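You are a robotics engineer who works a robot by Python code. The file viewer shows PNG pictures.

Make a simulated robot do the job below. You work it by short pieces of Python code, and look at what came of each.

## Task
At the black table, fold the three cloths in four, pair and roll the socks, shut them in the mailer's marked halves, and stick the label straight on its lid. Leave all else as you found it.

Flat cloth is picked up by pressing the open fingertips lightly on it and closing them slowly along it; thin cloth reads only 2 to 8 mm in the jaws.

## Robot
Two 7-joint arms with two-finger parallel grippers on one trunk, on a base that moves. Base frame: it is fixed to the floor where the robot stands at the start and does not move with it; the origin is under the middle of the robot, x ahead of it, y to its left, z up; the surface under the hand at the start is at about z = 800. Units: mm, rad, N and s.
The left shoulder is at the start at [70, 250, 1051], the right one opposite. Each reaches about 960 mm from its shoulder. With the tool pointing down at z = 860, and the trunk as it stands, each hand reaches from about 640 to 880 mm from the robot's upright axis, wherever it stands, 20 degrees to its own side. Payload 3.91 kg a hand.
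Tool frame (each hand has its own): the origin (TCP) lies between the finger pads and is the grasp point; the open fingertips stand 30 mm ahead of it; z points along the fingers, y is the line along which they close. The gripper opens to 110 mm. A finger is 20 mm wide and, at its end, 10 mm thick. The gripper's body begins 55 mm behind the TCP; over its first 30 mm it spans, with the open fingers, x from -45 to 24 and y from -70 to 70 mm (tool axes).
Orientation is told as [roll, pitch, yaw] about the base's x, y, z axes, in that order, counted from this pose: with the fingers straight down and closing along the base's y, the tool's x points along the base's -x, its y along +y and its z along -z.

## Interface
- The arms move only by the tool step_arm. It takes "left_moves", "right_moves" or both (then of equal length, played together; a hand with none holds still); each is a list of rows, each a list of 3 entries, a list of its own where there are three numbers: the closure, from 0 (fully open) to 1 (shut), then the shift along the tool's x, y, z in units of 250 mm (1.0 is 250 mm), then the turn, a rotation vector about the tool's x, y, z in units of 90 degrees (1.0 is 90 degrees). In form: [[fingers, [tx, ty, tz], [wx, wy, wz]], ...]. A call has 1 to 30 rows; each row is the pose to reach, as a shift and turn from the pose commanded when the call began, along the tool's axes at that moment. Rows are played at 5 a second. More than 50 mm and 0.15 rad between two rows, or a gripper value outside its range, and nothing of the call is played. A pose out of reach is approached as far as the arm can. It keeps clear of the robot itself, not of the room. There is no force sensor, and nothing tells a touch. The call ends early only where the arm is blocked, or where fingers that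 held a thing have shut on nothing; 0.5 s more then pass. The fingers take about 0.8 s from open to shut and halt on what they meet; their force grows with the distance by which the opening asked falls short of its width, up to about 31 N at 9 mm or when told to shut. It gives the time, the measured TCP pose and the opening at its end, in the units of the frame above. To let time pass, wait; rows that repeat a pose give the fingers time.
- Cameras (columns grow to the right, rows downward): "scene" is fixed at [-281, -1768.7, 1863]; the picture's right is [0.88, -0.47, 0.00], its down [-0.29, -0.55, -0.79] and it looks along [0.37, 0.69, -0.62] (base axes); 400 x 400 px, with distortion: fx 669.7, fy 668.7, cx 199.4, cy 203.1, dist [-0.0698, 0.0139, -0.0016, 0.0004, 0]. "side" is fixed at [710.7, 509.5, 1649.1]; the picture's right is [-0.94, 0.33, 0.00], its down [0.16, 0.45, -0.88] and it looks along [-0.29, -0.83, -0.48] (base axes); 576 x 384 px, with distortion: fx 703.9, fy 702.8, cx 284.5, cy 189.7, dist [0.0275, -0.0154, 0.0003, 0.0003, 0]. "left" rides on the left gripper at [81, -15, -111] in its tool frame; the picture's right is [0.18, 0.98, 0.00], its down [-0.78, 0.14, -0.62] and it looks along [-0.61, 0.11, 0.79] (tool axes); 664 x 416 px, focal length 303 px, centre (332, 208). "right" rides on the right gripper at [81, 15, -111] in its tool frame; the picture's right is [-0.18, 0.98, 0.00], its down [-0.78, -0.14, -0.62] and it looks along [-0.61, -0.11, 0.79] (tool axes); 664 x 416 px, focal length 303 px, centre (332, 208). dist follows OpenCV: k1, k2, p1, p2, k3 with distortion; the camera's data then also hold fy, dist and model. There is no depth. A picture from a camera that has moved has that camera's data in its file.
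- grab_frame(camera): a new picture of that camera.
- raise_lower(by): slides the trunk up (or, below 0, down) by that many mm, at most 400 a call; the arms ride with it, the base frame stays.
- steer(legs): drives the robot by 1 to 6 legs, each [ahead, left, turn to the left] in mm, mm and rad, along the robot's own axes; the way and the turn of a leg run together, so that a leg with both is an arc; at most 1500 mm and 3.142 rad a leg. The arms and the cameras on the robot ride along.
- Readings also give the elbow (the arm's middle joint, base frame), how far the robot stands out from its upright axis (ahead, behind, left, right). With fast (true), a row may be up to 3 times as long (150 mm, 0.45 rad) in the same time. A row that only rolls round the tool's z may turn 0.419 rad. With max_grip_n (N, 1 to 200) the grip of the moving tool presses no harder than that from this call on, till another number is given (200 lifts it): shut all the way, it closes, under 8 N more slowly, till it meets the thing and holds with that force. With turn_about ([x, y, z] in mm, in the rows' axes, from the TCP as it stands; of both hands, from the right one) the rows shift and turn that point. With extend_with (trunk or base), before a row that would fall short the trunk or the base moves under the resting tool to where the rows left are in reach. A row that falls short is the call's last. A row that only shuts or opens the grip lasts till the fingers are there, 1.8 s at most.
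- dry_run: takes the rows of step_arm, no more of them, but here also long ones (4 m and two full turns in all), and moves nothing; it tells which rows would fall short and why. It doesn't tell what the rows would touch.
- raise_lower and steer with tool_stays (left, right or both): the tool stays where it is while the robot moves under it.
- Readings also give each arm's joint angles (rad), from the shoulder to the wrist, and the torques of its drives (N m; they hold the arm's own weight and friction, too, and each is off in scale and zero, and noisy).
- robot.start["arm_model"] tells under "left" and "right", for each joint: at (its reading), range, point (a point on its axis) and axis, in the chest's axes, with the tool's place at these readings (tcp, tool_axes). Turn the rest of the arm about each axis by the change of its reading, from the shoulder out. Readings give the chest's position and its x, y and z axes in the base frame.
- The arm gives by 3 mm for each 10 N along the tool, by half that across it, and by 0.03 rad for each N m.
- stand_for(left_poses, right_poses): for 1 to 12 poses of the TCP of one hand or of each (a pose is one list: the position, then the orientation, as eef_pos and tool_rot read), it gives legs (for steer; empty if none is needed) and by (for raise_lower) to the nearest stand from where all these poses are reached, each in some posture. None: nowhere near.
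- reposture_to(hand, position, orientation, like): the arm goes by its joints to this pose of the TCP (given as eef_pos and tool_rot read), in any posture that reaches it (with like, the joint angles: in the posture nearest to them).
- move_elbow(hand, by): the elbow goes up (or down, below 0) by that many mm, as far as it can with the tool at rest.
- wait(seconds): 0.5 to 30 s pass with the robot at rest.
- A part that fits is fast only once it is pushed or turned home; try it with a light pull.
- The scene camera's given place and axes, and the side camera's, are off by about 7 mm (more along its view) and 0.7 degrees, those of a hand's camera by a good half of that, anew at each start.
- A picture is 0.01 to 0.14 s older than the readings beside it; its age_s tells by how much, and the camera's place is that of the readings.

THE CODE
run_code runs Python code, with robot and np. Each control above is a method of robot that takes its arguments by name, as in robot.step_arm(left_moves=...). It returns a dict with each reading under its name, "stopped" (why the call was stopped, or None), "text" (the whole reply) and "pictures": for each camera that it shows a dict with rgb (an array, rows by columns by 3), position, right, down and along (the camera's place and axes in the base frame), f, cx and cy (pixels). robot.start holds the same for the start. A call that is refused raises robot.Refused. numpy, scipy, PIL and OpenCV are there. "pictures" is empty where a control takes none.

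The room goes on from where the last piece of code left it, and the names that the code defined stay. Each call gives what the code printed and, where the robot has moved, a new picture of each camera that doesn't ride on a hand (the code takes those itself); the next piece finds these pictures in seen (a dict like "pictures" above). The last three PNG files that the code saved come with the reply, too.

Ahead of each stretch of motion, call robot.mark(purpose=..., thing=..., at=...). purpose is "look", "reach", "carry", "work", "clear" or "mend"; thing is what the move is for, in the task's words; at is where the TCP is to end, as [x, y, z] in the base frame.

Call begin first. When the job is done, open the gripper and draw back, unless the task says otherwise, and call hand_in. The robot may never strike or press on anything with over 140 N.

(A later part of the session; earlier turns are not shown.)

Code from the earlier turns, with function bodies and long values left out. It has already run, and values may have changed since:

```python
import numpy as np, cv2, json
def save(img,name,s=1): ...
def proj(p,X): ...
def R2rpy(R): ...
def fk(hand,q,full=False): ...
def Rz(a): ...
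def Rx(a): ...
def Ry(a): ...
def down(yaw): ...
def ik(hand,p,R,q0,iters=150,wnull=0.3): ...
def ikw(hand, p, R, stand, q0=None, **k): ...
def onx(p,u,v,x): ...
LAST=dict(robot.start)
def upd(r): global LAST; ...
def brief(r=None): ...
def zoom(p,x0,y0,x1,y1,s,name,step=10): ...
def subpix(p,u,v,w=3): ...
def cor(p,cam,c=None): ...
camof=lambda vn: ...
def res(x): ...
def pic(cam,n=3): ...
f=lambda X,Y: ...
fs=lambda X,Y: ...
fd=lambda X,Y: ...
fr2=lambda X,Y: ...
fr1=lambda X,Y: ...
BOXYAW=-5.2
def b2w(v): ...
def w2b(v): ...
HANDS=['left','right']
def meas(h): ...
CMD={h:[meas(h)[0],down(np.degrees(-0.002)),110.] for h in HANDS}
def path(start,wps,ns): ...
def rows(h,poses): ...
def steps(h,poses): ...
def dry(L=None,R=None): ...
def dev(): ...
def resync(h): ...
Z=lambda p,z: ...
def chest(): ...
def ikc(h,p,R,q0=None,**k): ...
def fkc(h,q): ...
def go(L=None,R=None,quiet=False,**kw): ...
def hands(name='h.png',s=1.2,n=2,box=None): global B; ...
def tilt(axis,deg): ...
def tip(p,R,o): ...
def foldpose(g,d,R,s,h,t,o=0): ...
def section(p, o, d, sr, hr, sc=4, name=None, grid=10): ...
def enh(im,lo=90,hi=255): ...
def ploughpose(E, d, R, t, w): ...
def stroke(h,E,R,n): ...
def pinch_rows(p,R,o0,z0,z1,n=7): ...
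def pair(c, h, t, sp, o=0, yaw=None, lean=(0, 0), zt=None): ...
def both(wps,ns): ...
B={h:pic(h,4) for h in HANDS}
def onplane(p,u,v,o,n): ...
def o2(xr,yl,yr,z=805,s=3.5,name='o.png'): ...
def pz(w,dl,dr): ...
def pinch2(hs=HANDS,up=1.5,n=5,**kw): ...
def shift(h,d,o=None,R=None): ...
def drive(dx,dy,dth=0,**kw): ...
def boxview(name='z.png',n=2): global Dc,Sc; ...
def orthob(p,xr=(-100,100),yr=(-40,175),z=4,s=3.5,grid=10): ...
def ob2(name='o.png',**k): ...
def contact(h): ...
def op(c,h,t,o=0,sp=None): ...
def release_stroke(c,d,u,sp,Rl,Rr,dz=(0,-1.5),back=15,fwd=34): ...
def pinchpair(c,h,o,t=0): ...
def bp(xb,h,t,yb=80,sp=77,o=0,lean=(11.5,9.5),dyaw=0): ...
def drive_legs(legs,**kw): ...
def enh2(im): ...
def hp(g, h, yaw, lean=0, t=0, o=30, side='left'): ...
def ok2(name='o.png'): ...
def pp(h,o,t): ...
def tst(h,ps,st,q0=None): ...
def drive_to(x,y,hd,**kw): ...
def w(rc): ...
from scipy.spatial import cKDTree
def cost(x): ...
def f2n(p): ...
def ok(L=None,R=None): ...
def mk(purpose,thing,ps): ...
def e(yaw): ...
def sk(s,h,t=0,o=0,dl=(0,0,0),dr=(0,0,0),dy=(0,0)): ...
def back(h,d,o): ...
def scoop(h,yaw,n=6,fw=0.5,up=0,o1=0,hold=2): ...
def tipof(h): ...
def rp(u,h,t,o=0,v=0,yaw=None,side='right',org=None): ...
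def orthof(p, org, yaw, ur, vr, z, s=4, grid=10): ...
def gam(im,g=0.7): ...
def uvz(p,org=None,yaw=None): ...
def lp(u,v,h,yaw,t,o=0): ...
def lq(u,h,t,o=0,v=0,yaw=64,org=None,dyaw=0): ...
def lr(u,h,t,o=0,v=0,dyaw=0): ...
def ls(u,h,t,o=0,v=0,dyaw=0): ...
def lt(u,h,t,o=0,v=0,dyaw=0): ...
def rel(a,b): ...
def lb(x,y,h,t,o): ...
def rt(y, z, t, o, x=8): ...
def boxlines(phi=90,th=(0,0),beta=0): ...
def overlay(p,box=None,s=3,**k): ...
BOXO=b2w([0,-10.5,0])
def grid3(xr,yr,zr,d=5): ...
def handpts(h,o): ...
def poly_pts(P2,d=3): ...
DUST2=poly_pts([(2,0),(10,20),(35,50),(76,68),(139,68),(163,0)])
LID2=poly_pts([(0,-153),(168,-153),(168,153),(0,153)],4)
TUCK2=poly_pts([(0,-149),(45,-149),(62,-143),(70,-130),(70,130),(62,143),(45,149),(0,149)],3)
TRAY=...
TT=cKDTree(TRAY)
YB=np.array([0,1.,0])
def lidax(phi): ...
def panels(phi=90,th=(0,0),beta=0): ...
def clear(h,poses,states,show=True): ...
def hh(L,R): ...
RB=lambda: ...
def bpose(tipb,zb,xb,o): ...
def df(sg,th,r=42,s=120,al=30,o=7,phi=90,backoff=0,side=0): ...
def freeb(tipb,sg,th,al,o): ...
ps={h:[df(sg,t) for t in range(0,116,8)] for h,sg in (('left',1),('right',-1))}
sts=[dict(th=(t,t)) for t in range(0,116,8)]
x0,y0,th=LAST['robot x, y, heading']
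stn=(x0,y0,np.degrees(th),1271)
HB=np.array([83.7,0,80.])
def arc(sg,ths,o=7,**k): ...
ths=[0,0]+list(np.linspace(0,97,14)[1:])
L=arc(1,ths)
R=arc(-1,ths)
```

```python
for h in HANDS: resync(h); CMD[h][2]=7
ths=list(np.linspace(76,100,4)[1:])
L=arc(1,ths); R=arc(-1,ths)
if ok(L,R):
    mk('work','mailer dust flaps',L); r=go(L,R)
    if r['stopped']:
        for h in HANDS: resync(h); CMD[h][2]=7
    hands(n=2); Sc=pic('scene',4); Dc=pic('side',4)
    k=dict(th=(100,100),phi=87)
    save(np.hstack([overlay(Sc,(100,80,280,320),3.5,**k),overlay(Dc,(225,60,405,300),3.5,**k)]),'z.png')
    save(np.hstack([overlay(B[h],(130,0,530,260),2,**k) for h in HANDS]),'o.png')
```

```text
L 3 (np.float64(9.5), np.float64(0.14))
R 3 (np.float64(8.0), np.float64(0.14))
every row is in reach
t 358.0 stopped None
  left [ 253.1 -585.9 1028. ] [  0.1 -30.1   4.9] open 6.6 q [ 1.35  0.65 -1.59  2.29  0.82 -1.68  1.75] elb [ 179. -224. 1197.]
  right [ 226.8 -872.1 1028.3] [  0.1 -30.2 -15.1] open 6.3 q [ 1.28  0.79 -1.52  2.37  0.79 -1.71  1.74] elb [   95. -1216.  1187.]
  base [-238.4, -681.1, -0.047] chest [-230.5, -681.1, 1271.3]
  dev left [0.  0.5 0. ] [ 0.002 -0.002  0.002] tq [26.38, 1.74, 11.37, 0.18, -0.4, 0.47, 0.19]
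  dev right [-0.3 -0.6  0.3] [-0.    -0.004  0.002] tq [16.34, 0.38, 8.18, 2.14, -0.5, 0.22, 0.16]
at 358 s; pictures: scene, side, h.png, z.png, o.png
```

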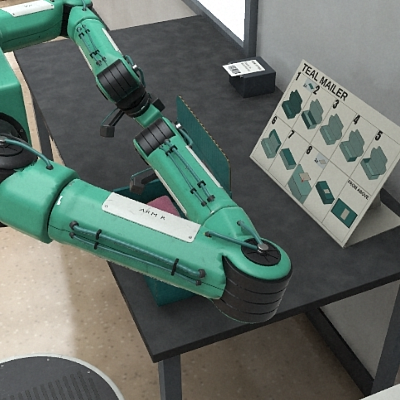

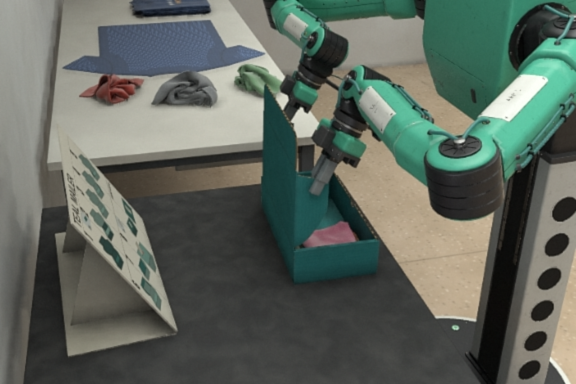

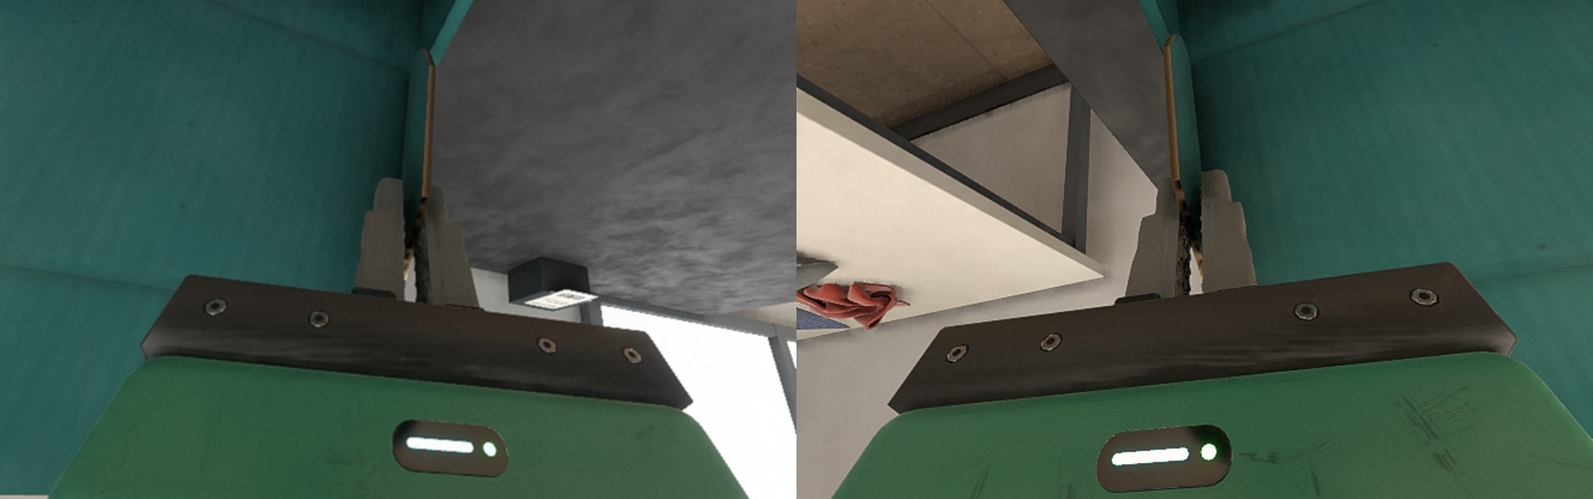

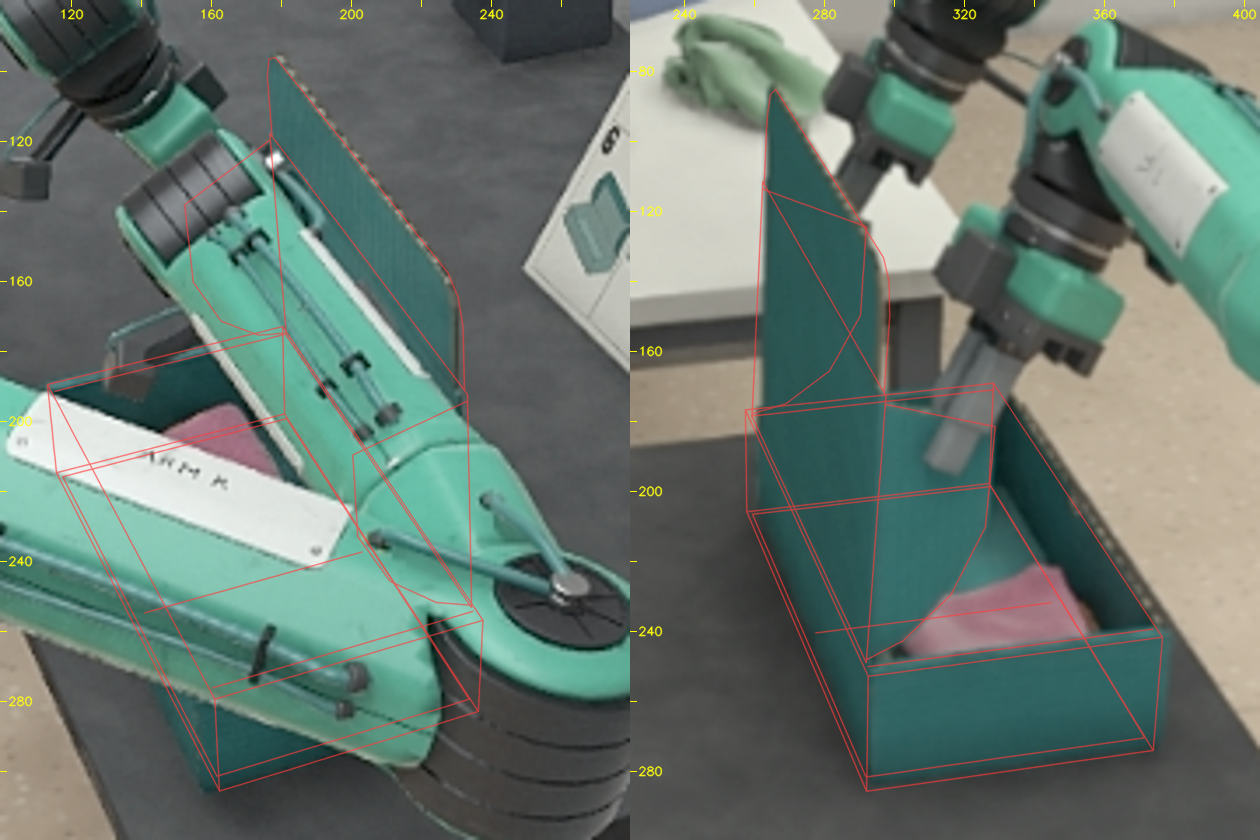

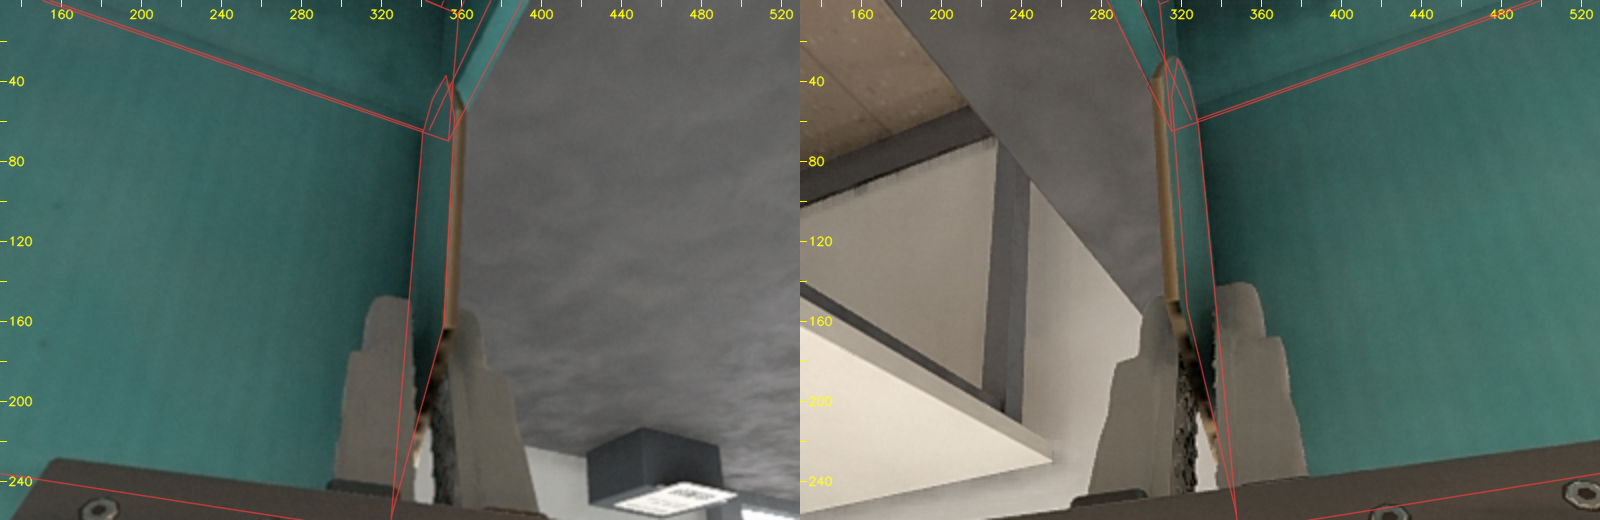

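```python
L=[df(1,100,o=o) for o in (22,38,54)]; R=[df(-1,100,o=o) for o in (22,38,54)]
clear('left',L,dict(th=(80,80),phi=88))
if ok(L,R):
    mk('clear','mailer dust flaps',L); r=go(L,R)
    hands(n=2); Sc=pic('scene',4); Dc=pic('side',4)
    k=dict(th=(80,80),phi=88)
    save(np.hstack([overlay(Sc,(100,80,280,320),3.5,**k),overlay(Dc,(225,60,405,300),3.5,**k)]),'z.png')
    save(np.hstack([overlay(B[h],(130,0,530,260),2,**k) for h in HANDS]),'o.png')
```

```text
left {('fing', 'lid'): (22.1, 2), ('fing', 'dustL'): (0.3, 0), ('fing', 'tuck'): (36.9, 2), ('body', 'lid'): (55.2, 2), ('body', 'dustL'): (57.4, 2), ('body', 'tuck'): (25.1, 0)}
L 3 (np.float64(0.0), np.float64(0.0))
R 3 (np.float64(0.0), np.float64(0.0))
every row is in reach
t 359.6 stopped None
  left [ 253.1 -586.  1028.4] [  0.2 -30.    4.8] open 54.1 q [ 1.35  0.64 -1.59  2.29  0.82 -1.68  1.74] elb [ 179. -224. 1197.]
  right [ 227.1 -871.2 1028. ] [  0.  -29.8 -15.2] open 53.9 q [ 1.28  0.78 -1.52  2.37  0.8  -1.71  1.74] elb [   96. -1215.  1187.]
  base [-238.5, -681.1, -0.047] chest [-230.8, -681.0, 1271.2]
  dev left [0.  0.4 0.4] [ 0.003 -0.     0.002] tq [27.24, 3.06, 11.37, -0.61, -0.3, 0.19, 0.12]
  dev right [-0.   0.3  0. ] [0.001 0.003 0.   ] tq [17.59, 1.77, 8.31, 2.37, -0.6, 0.15, 0.12]
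at 360 s; pictures: scene, side, h.png, z.png, o.png
```

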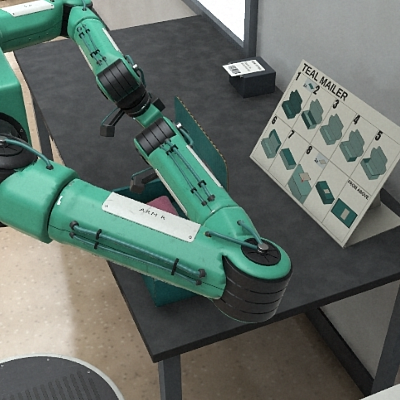

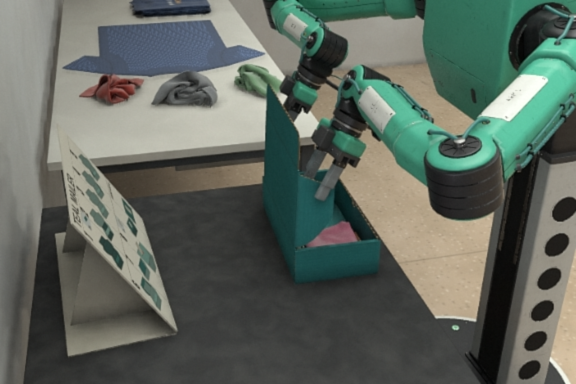

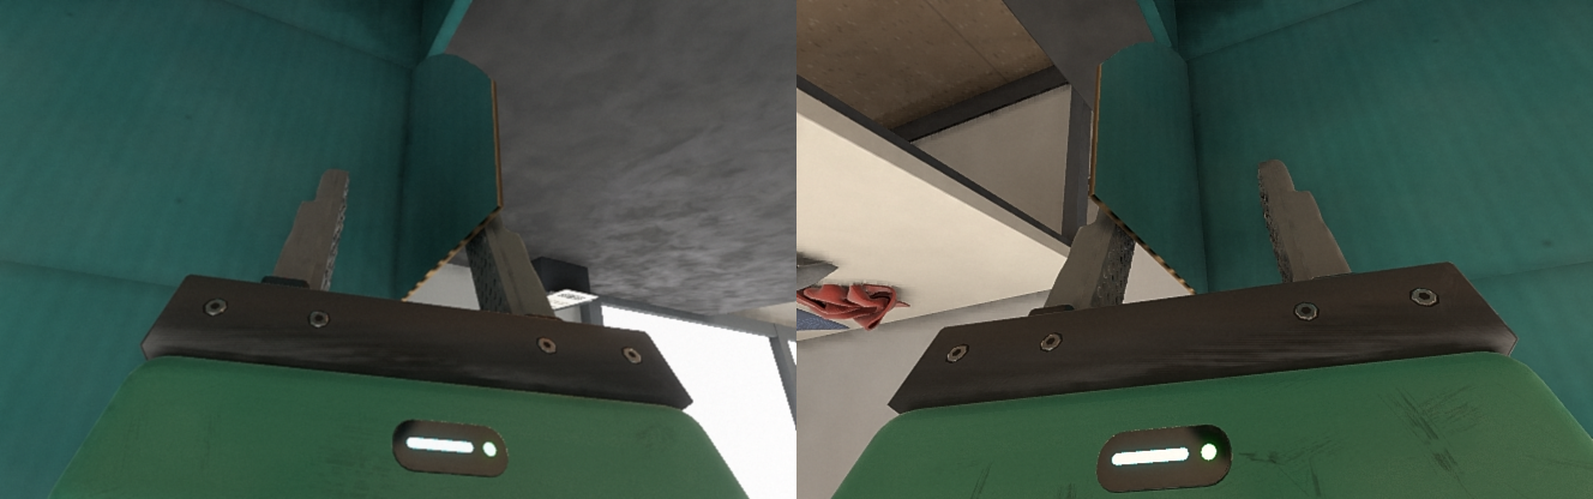

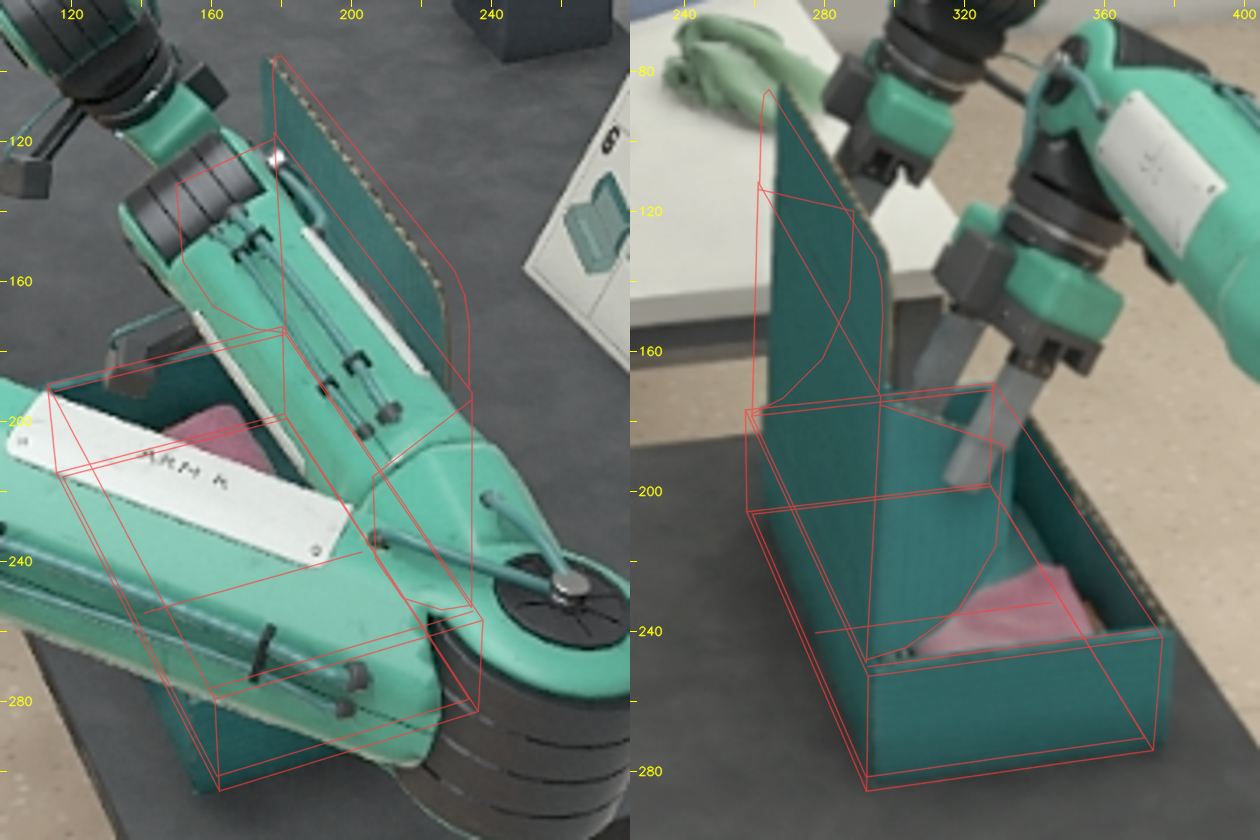

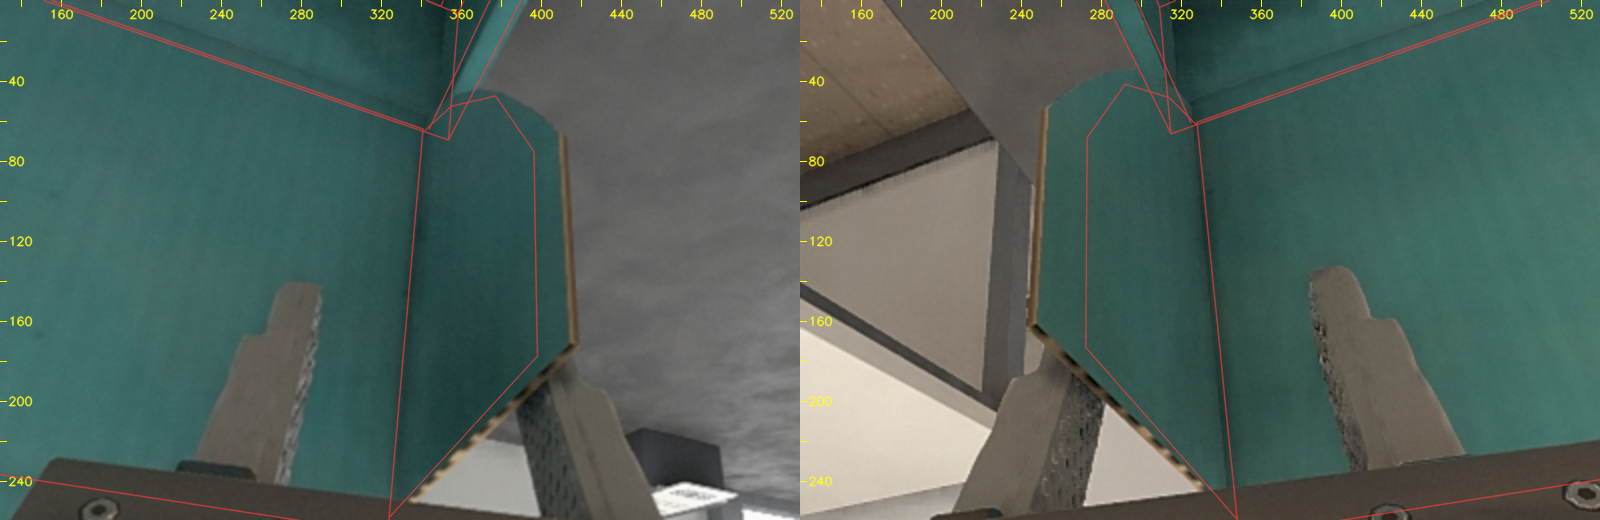

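```python
Sc=pic('scene',8); Dc=pic('side',8)
save(np.hstack([gam(zoom(Dc,255,80,395,295,4.6,None)),gam(zoom(Sc,110,90,250,305,4.6,None))]),'z.png')
save(np.hstack([gam(zoom(B['left'],300,0,440,260,3.8,None)),gam(zoom(B['right'],230,0,370,260,3.8,None))]),'o.png')
```

```text
at 360 s; pictures: z.png, o.png
```

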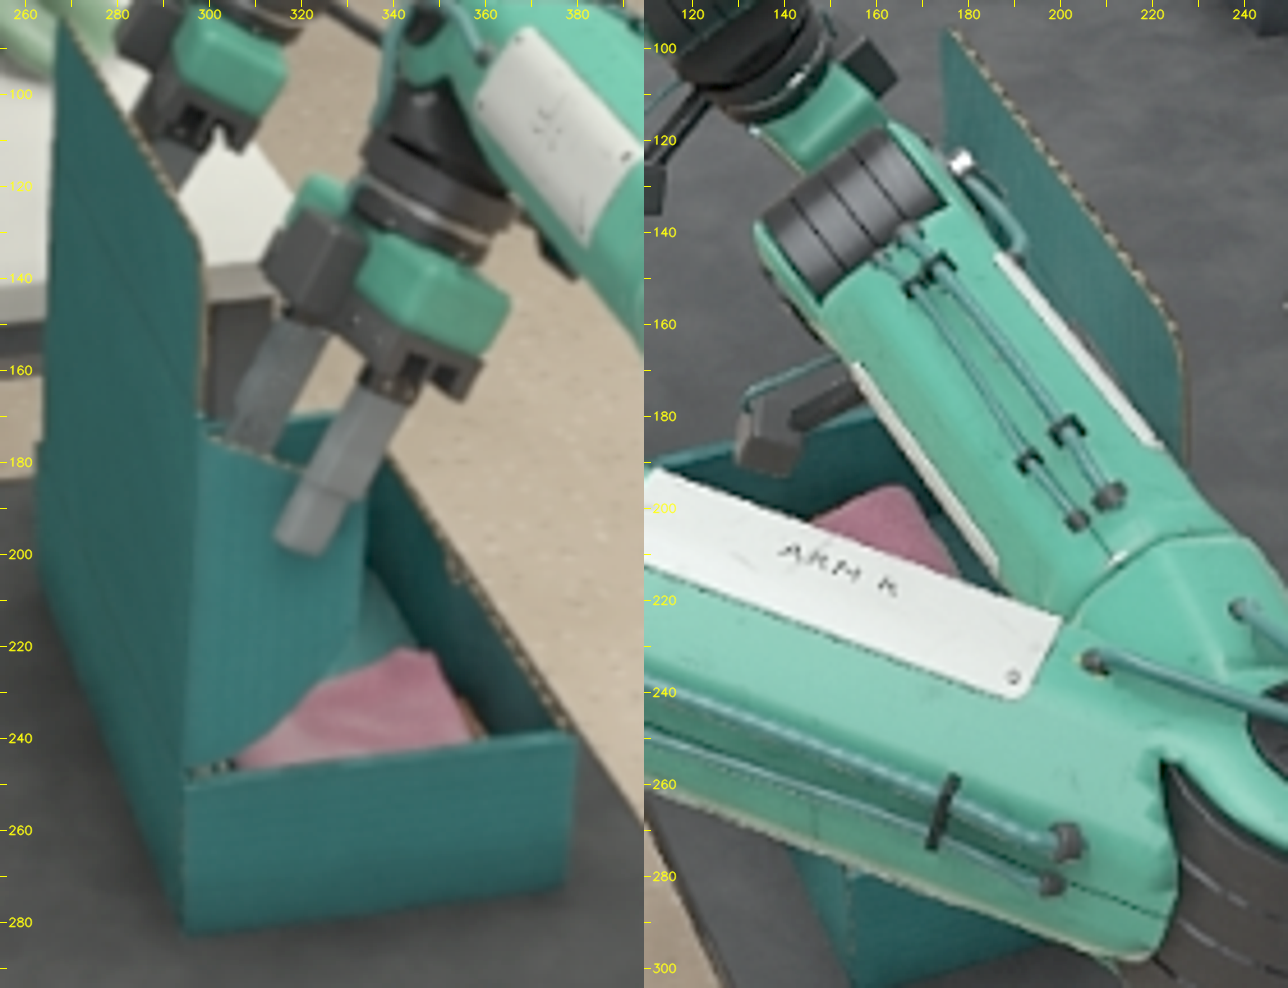

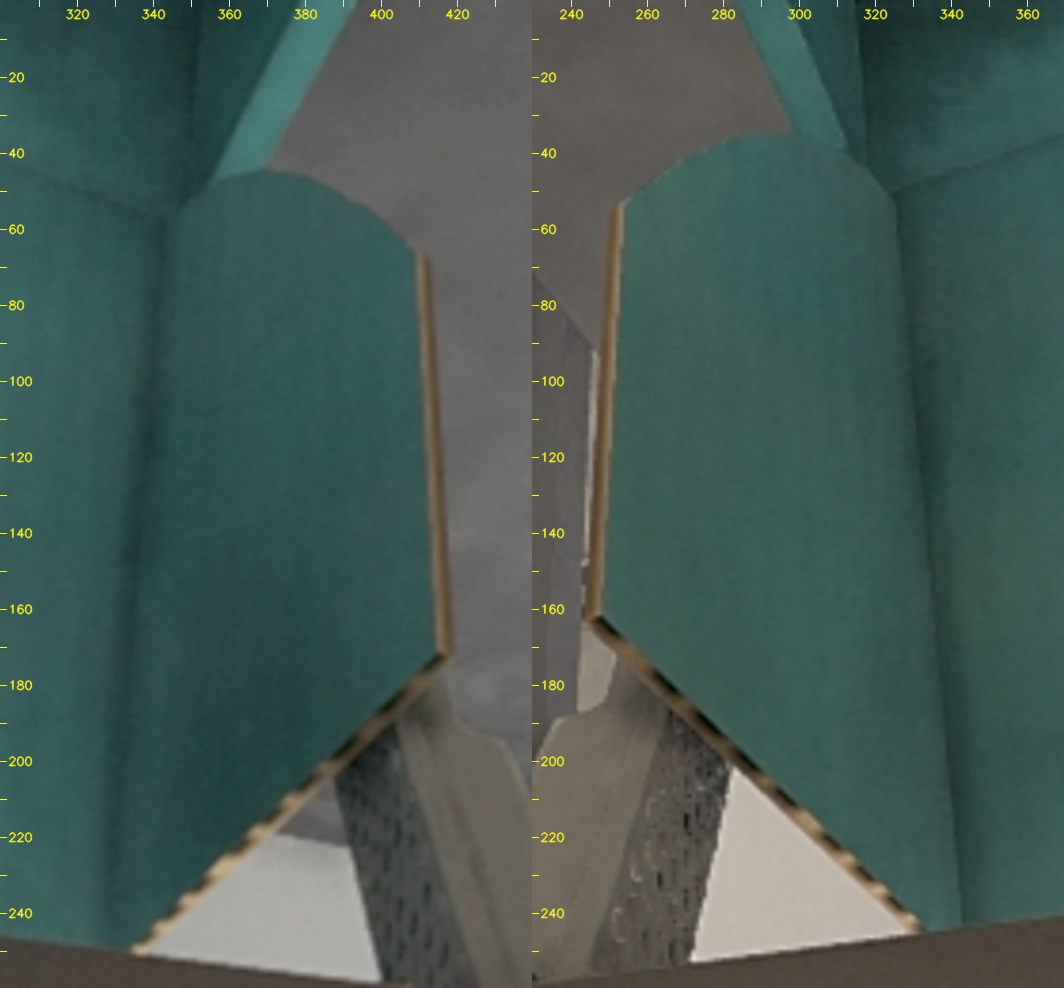

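```python
from scipy.optimize import least_squares
ST=dict(phi=88.,thL=75.,thR=75.,beta=0.)
def mpt(key,S):
    if key[0]=='b': return np.array(key[1:],float)
    d,n=lidax(S['phi'])
    if key[0]=='l': return HB+key[1]*d+key[2]*YB
    if key[0]=='d':
        sg=key[1]; t=np.radians(S['thL'] if sg>0 else S['thR']); return HB+sg*153*YB+key[2]*d+key[3]*(sg*YB*np.cos(t)+n*np.sin(t))
    if key[0]=='t':
        b=np.radians(S['beta']); return HB+168*d+key[1]*(d*np.cos(b)+n*np.sin(b))+key[2]*YB
def fitbox(obs,free=('x','y','yaw','phi','thL','thR'),apply=True):
    global BOXO,BOXYAW
    S0=dict(ST,x=BOXO[0],y=BOXO[1],yaw=BOXYAW)
    def res(v):
        S=dict(S0); S.update(zip(free,v)); out=[]
        for p,key,u,w in obs:
            W=np.array([S['x'],S['y'],802])+Rz(S['yaw'])@mpt(key,S); dist=np.linalg.norm(W-p['position'])
            out+=list((proj(p,W)-[u,w])*dist/p['f'])
        return np.array(out)
    r=least_squares(res,[S0[k] for k in free],loss='soft_l1',f_scale=1.5); S=dict(S0); S.update(zip(free,r.x))
    print({k:round(float(v),1) for k,v in S.items()},'shift',w2b([S['x'],S['y'],802])); print(r.fun.reshape(-1,2).round(1).tolist())
    if apply:
        BOXO=np.array([S['x'],S['y'],802.]); BOXYAW=float(S['yaw']); ST.update({k:float(S[k]) for k in ST})
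def kst(): return dict(phi=ST['phi'],th=(ST['thL'],ST['thR']),beta=ST['beta'])
obs=[(Dc,('b',87,165,0),294.2,283.2),(Dc,('b',-87,165,0),377,272.5),(Dc,('b',-87,165,79),380,240),(Dc,('b',87,165,79),294.5,250.3),(Dc,('b',87,-165,79),262.3,175.5),
 (Sc,('b',-87,-165,0),155,304.5),(Dc,('t',70,-130),268.3,85),(Sc,('t',70,130),175.8,96.5),
 (B['left'],('d',1,76,68),411,66.5),(B['left'],('d',1,139,68),416.5,171.5),(B['right'],('d',-1,76,68),251.5,53.5),(B['right'],('d',-1,139,68),246,162.5),
 (B['left'],('l',0,153),343.5,58),(B['right'],('l',0,-153),325.5,50.5),(Dc,('d',1,139,68),334.5,186)]
fitbox(obs[:-1])
save(np.hstack([overlay(Sc,(100,80,280,320),3.5,**kst()),overlay(Dc,(225,60,405,300),3.5,**kst())]),'z.png')
save(np.hstack([overlay(B[h],(130,0,530,260),2,**kst()) for h in HANDS]),'o.png')
```

```text
{'phi': 87.6, 'thL': 76.3, 'thR': 75.2, 'beta': 0.0, 'x': 204.5, 'y': -725.4, 'yaw': -6.0} shift [-8.2  0.3  0. ]
[[1.2, 3.5], [-0.1, 3.0], [-0.7, 3.3], [1.6, 3.5], [-1.2, 1.2], [5.0, 4.2], [3.8, -1.0], [0.8, -0.1], [-0.3, 0.8], [-0.4, 0.1], [0.2, 0.3], [-0.0, -0.1], [-0.3, -1.1], [-3.1, -1.1]]
at 360 s; pictures: z.png, o.png
```

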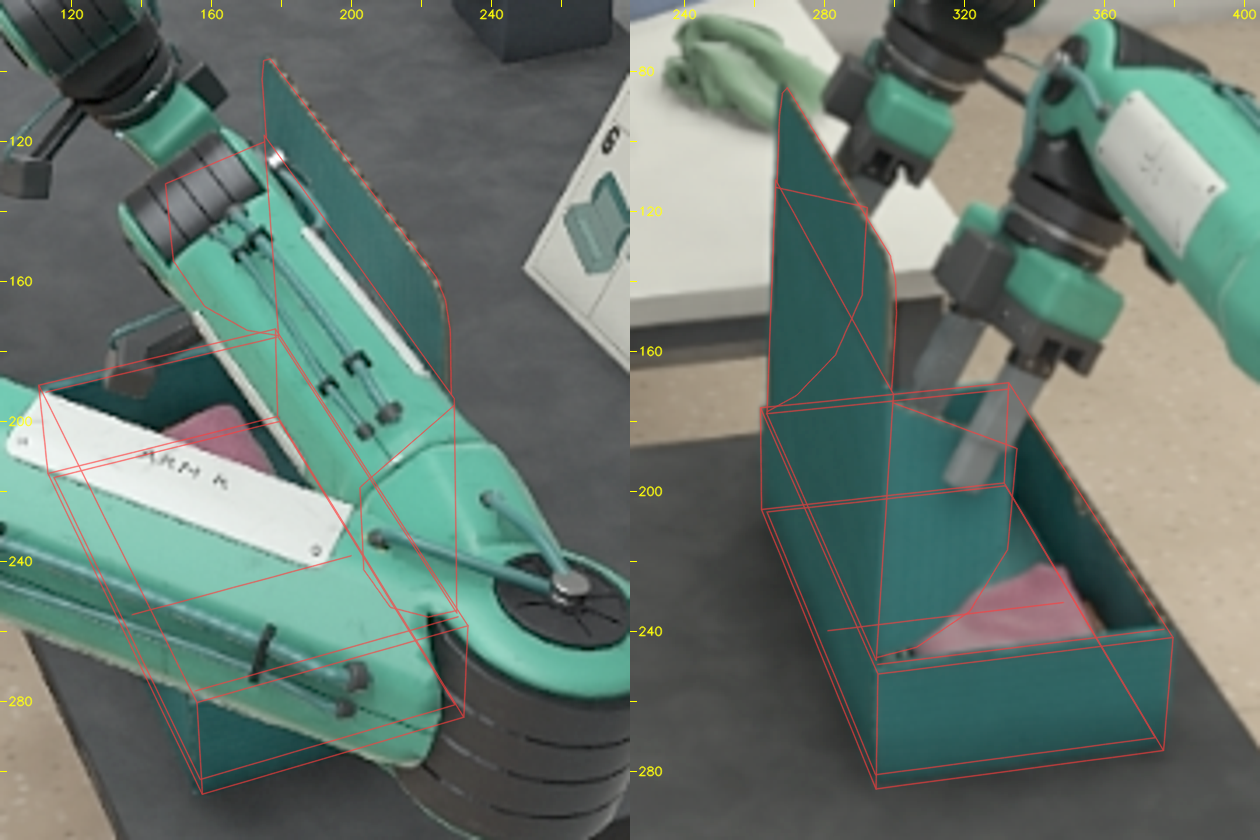

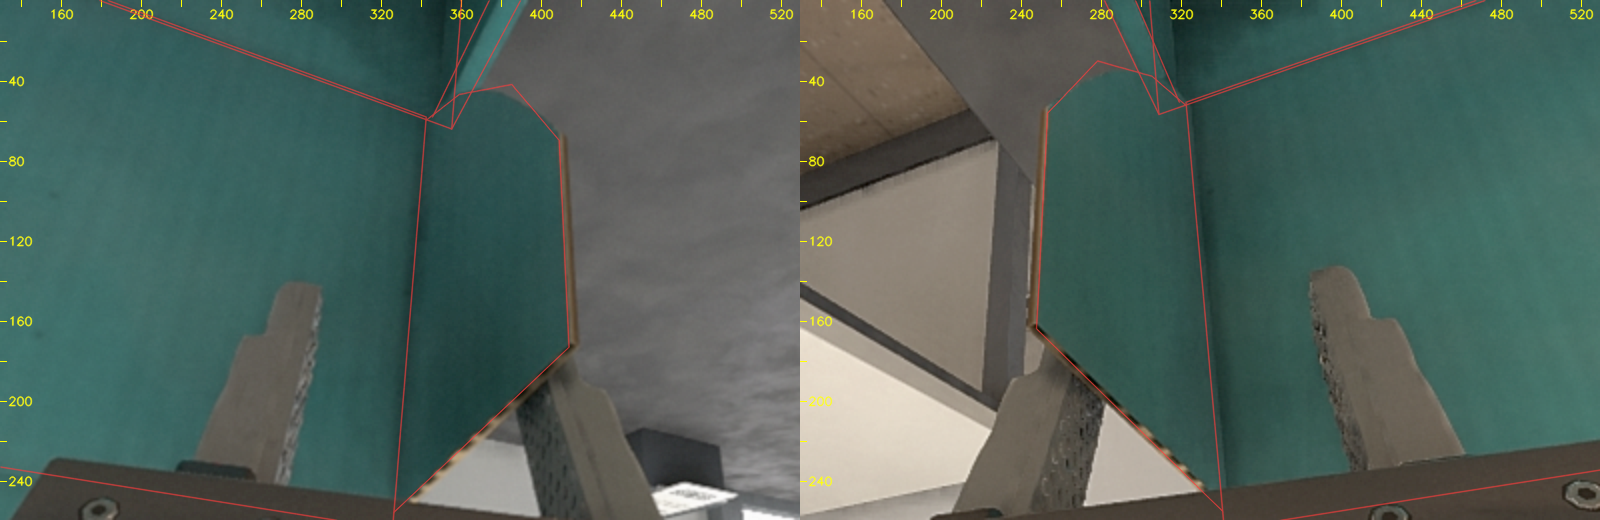

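```python
brief(); print(CMD['left'][2],CMD['right'][2],ST,BOXO,BOXYAW)
for h,sg in (('left',1),('right',-1)):
    p,Rm=meas(h)[0],meas(h)[1]
    pn=panels(**kst())['dustL' if sg>0 else 'dustR']
    W=(pn@Rz(BOXYAW).T+BOXO-p)@Rm   # flap points in the tool frame
    m=(np.abs(W[:,0])<10)&(W[:,2]<30)
    print(h,'flap y in tool frame within the finger outline',W[m][:,1].min().round(1),W[m][:,1].max().round(1),'half opening',LAST[h+'_opening']/2)
hands(n=3)
save(np.hstack([gam(zoom(B['left'],350,120,480,260,6,None)),gam(zoom(B['right'],190,120,320,260,6,None))]),'o.png')
```

```text
t 359.6 stopped None
  left [ 253.1 -586.  1028.4] [  0.2 -30.    4.8] open 54.1 q [ 1.35  0.64 -1.59  2.29  0.82 -1.68  1.74] elb [ 179. -224. 1197.]
  right [ 227.1 -871.2 1028. ] [  0.  -29.8 -15.2] open 53.9 q [ 1.28  0.78 -1.52  2.37  0.8  -1.71  1.74] elb [   96. -1215.  1187.]
  base [-238.5, -681.1, -0.047] chest [-230.8, -681.0, 1271.2]
54 54 {'phi': 87.58765687684428, 'thL': 76.31173681750712, 'thR': 75.21982161299833, 'beta': 0.0} [ 204.54037491 -725.38253042  802.        ] -6.011362184177397
left flap y in tool frame within the finger outline 11.9 24.6 half opening 27.05
right flap y in tool frame within the finger outline -25.9 -13.5 half opening 26.95
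at 360 s; pictures: h.png, o.png
```

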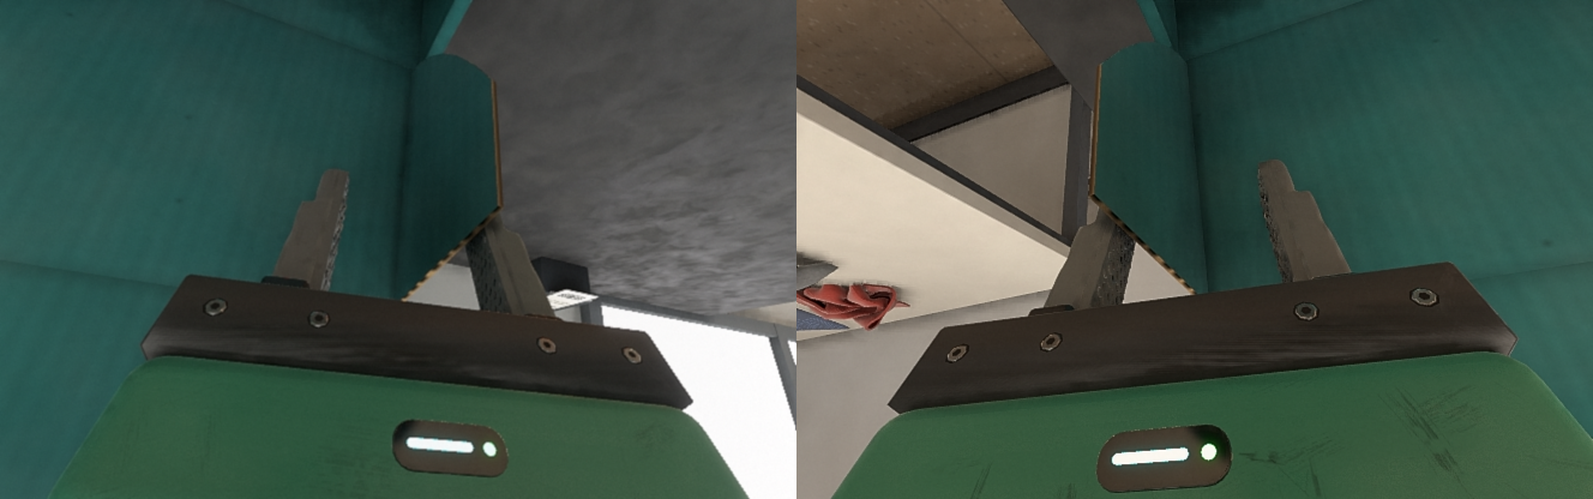

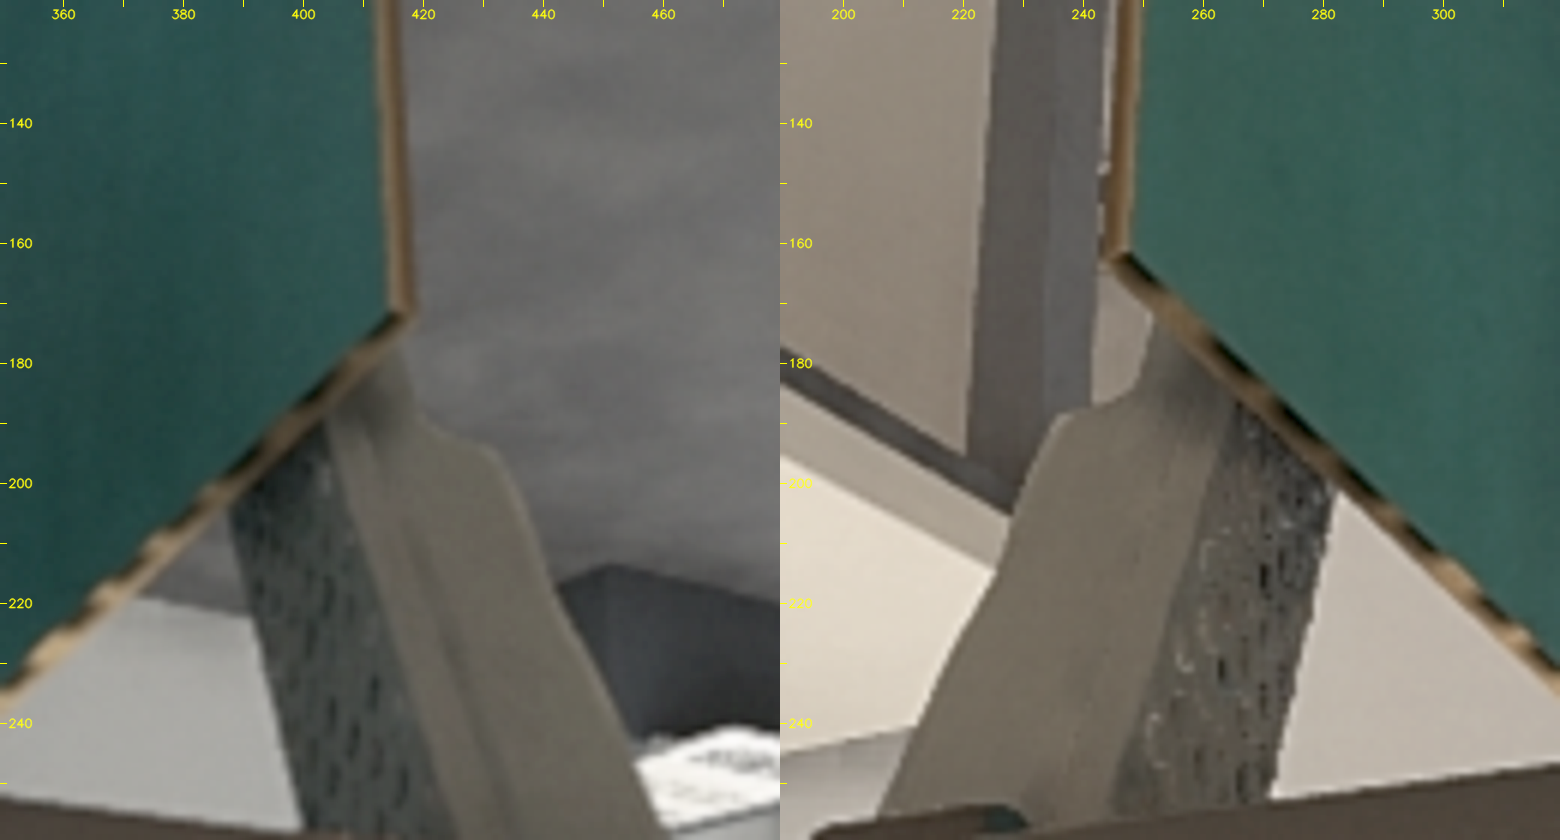

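```python
def about(pose,pt,ax,deg,o=None):
    T=tilt(ax,deg); p,Rm,oo=pose
    return (pt+T@(np.array(p,float)-pt),T@Rm,oo if o is None else o)
def dust_axis(sg):
    d,n=lidax(ST['phi']); return b2w(HB+sg*153*YB),RB()@d*sg   # positive turn = folding in
out={}
for h,sg in (('left',1),('right',-1)):
    pt,ax=dust_axis(sg); out[h]=[about(CMD[h],pt,ax,-a) for a in (7,14,21,28)]
    print(w2b(out[h][-1][0]),w2b(CMD[h][0]))
if ok(out['left'],out['right']):
    mk('look','mailer dust flaps',out['left']); go(out['left'],out['right'])
    hands(n=3); Sc=pic('scene',6); Dc=pic('side',6)
    k=dict(phi=ST['phi'],th=(55,55))
    save(np.hstack([overlay(Sc,(100,80,280,320),3.5,**k),overlay(Dc,(225,60,405,300),3.5,**k)]),'z.png')
    save(np.hstack([overlay(B[h],(130,0,530,260),2,**k) for h in HANDS]),'o.png')
```

```text
[ 34.3 165.  226. ] [ 33.7 143.3 226. ]
[  37.7 -162.8  226. ] [  37.8 -142.9  226. ]
L 4 (np.float64(5.5), np.float64(0.122))
R 4 (np.float64(5.0), np.float64(0.122))
every row is in reach
t 360.9 stopped None
  left [ 255.3 -564.7 1027.6] [  1.3 -29.9 -23.9] open 54.1 q [ 1.38  0.84 -1.63  2.33  0.85 -1.33  1.21] elb [ 134. -161. 1218.]
  right [ 224.8 -891.  1028.6] [ -1.2 -30.   13.3] open 53.7 q [ 1.32  0.99 -1.57  2.41  0.83 -1.35  1.22] elb [   37. -1267.  1213.]
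  base [-238.5, -681.1, -0.047] chest [-231.2, -680.9, 1271.3]
  dev left [-0.6  0.2 -0.4] [-0.     0.    -0.002] tq [24.16, 5.06, 11.41, -0.34, -0.36, 0.3, 0.1]
  dev right [-0.2  0.2  0.6] [ 0.003 -0.002 -0.001] tq [14.53, 1.66, 7.75, 1.36, -0.47, 0.06, 0.2]
at 361 s; pictures: scene, side, h.png, z.png, o.png
```

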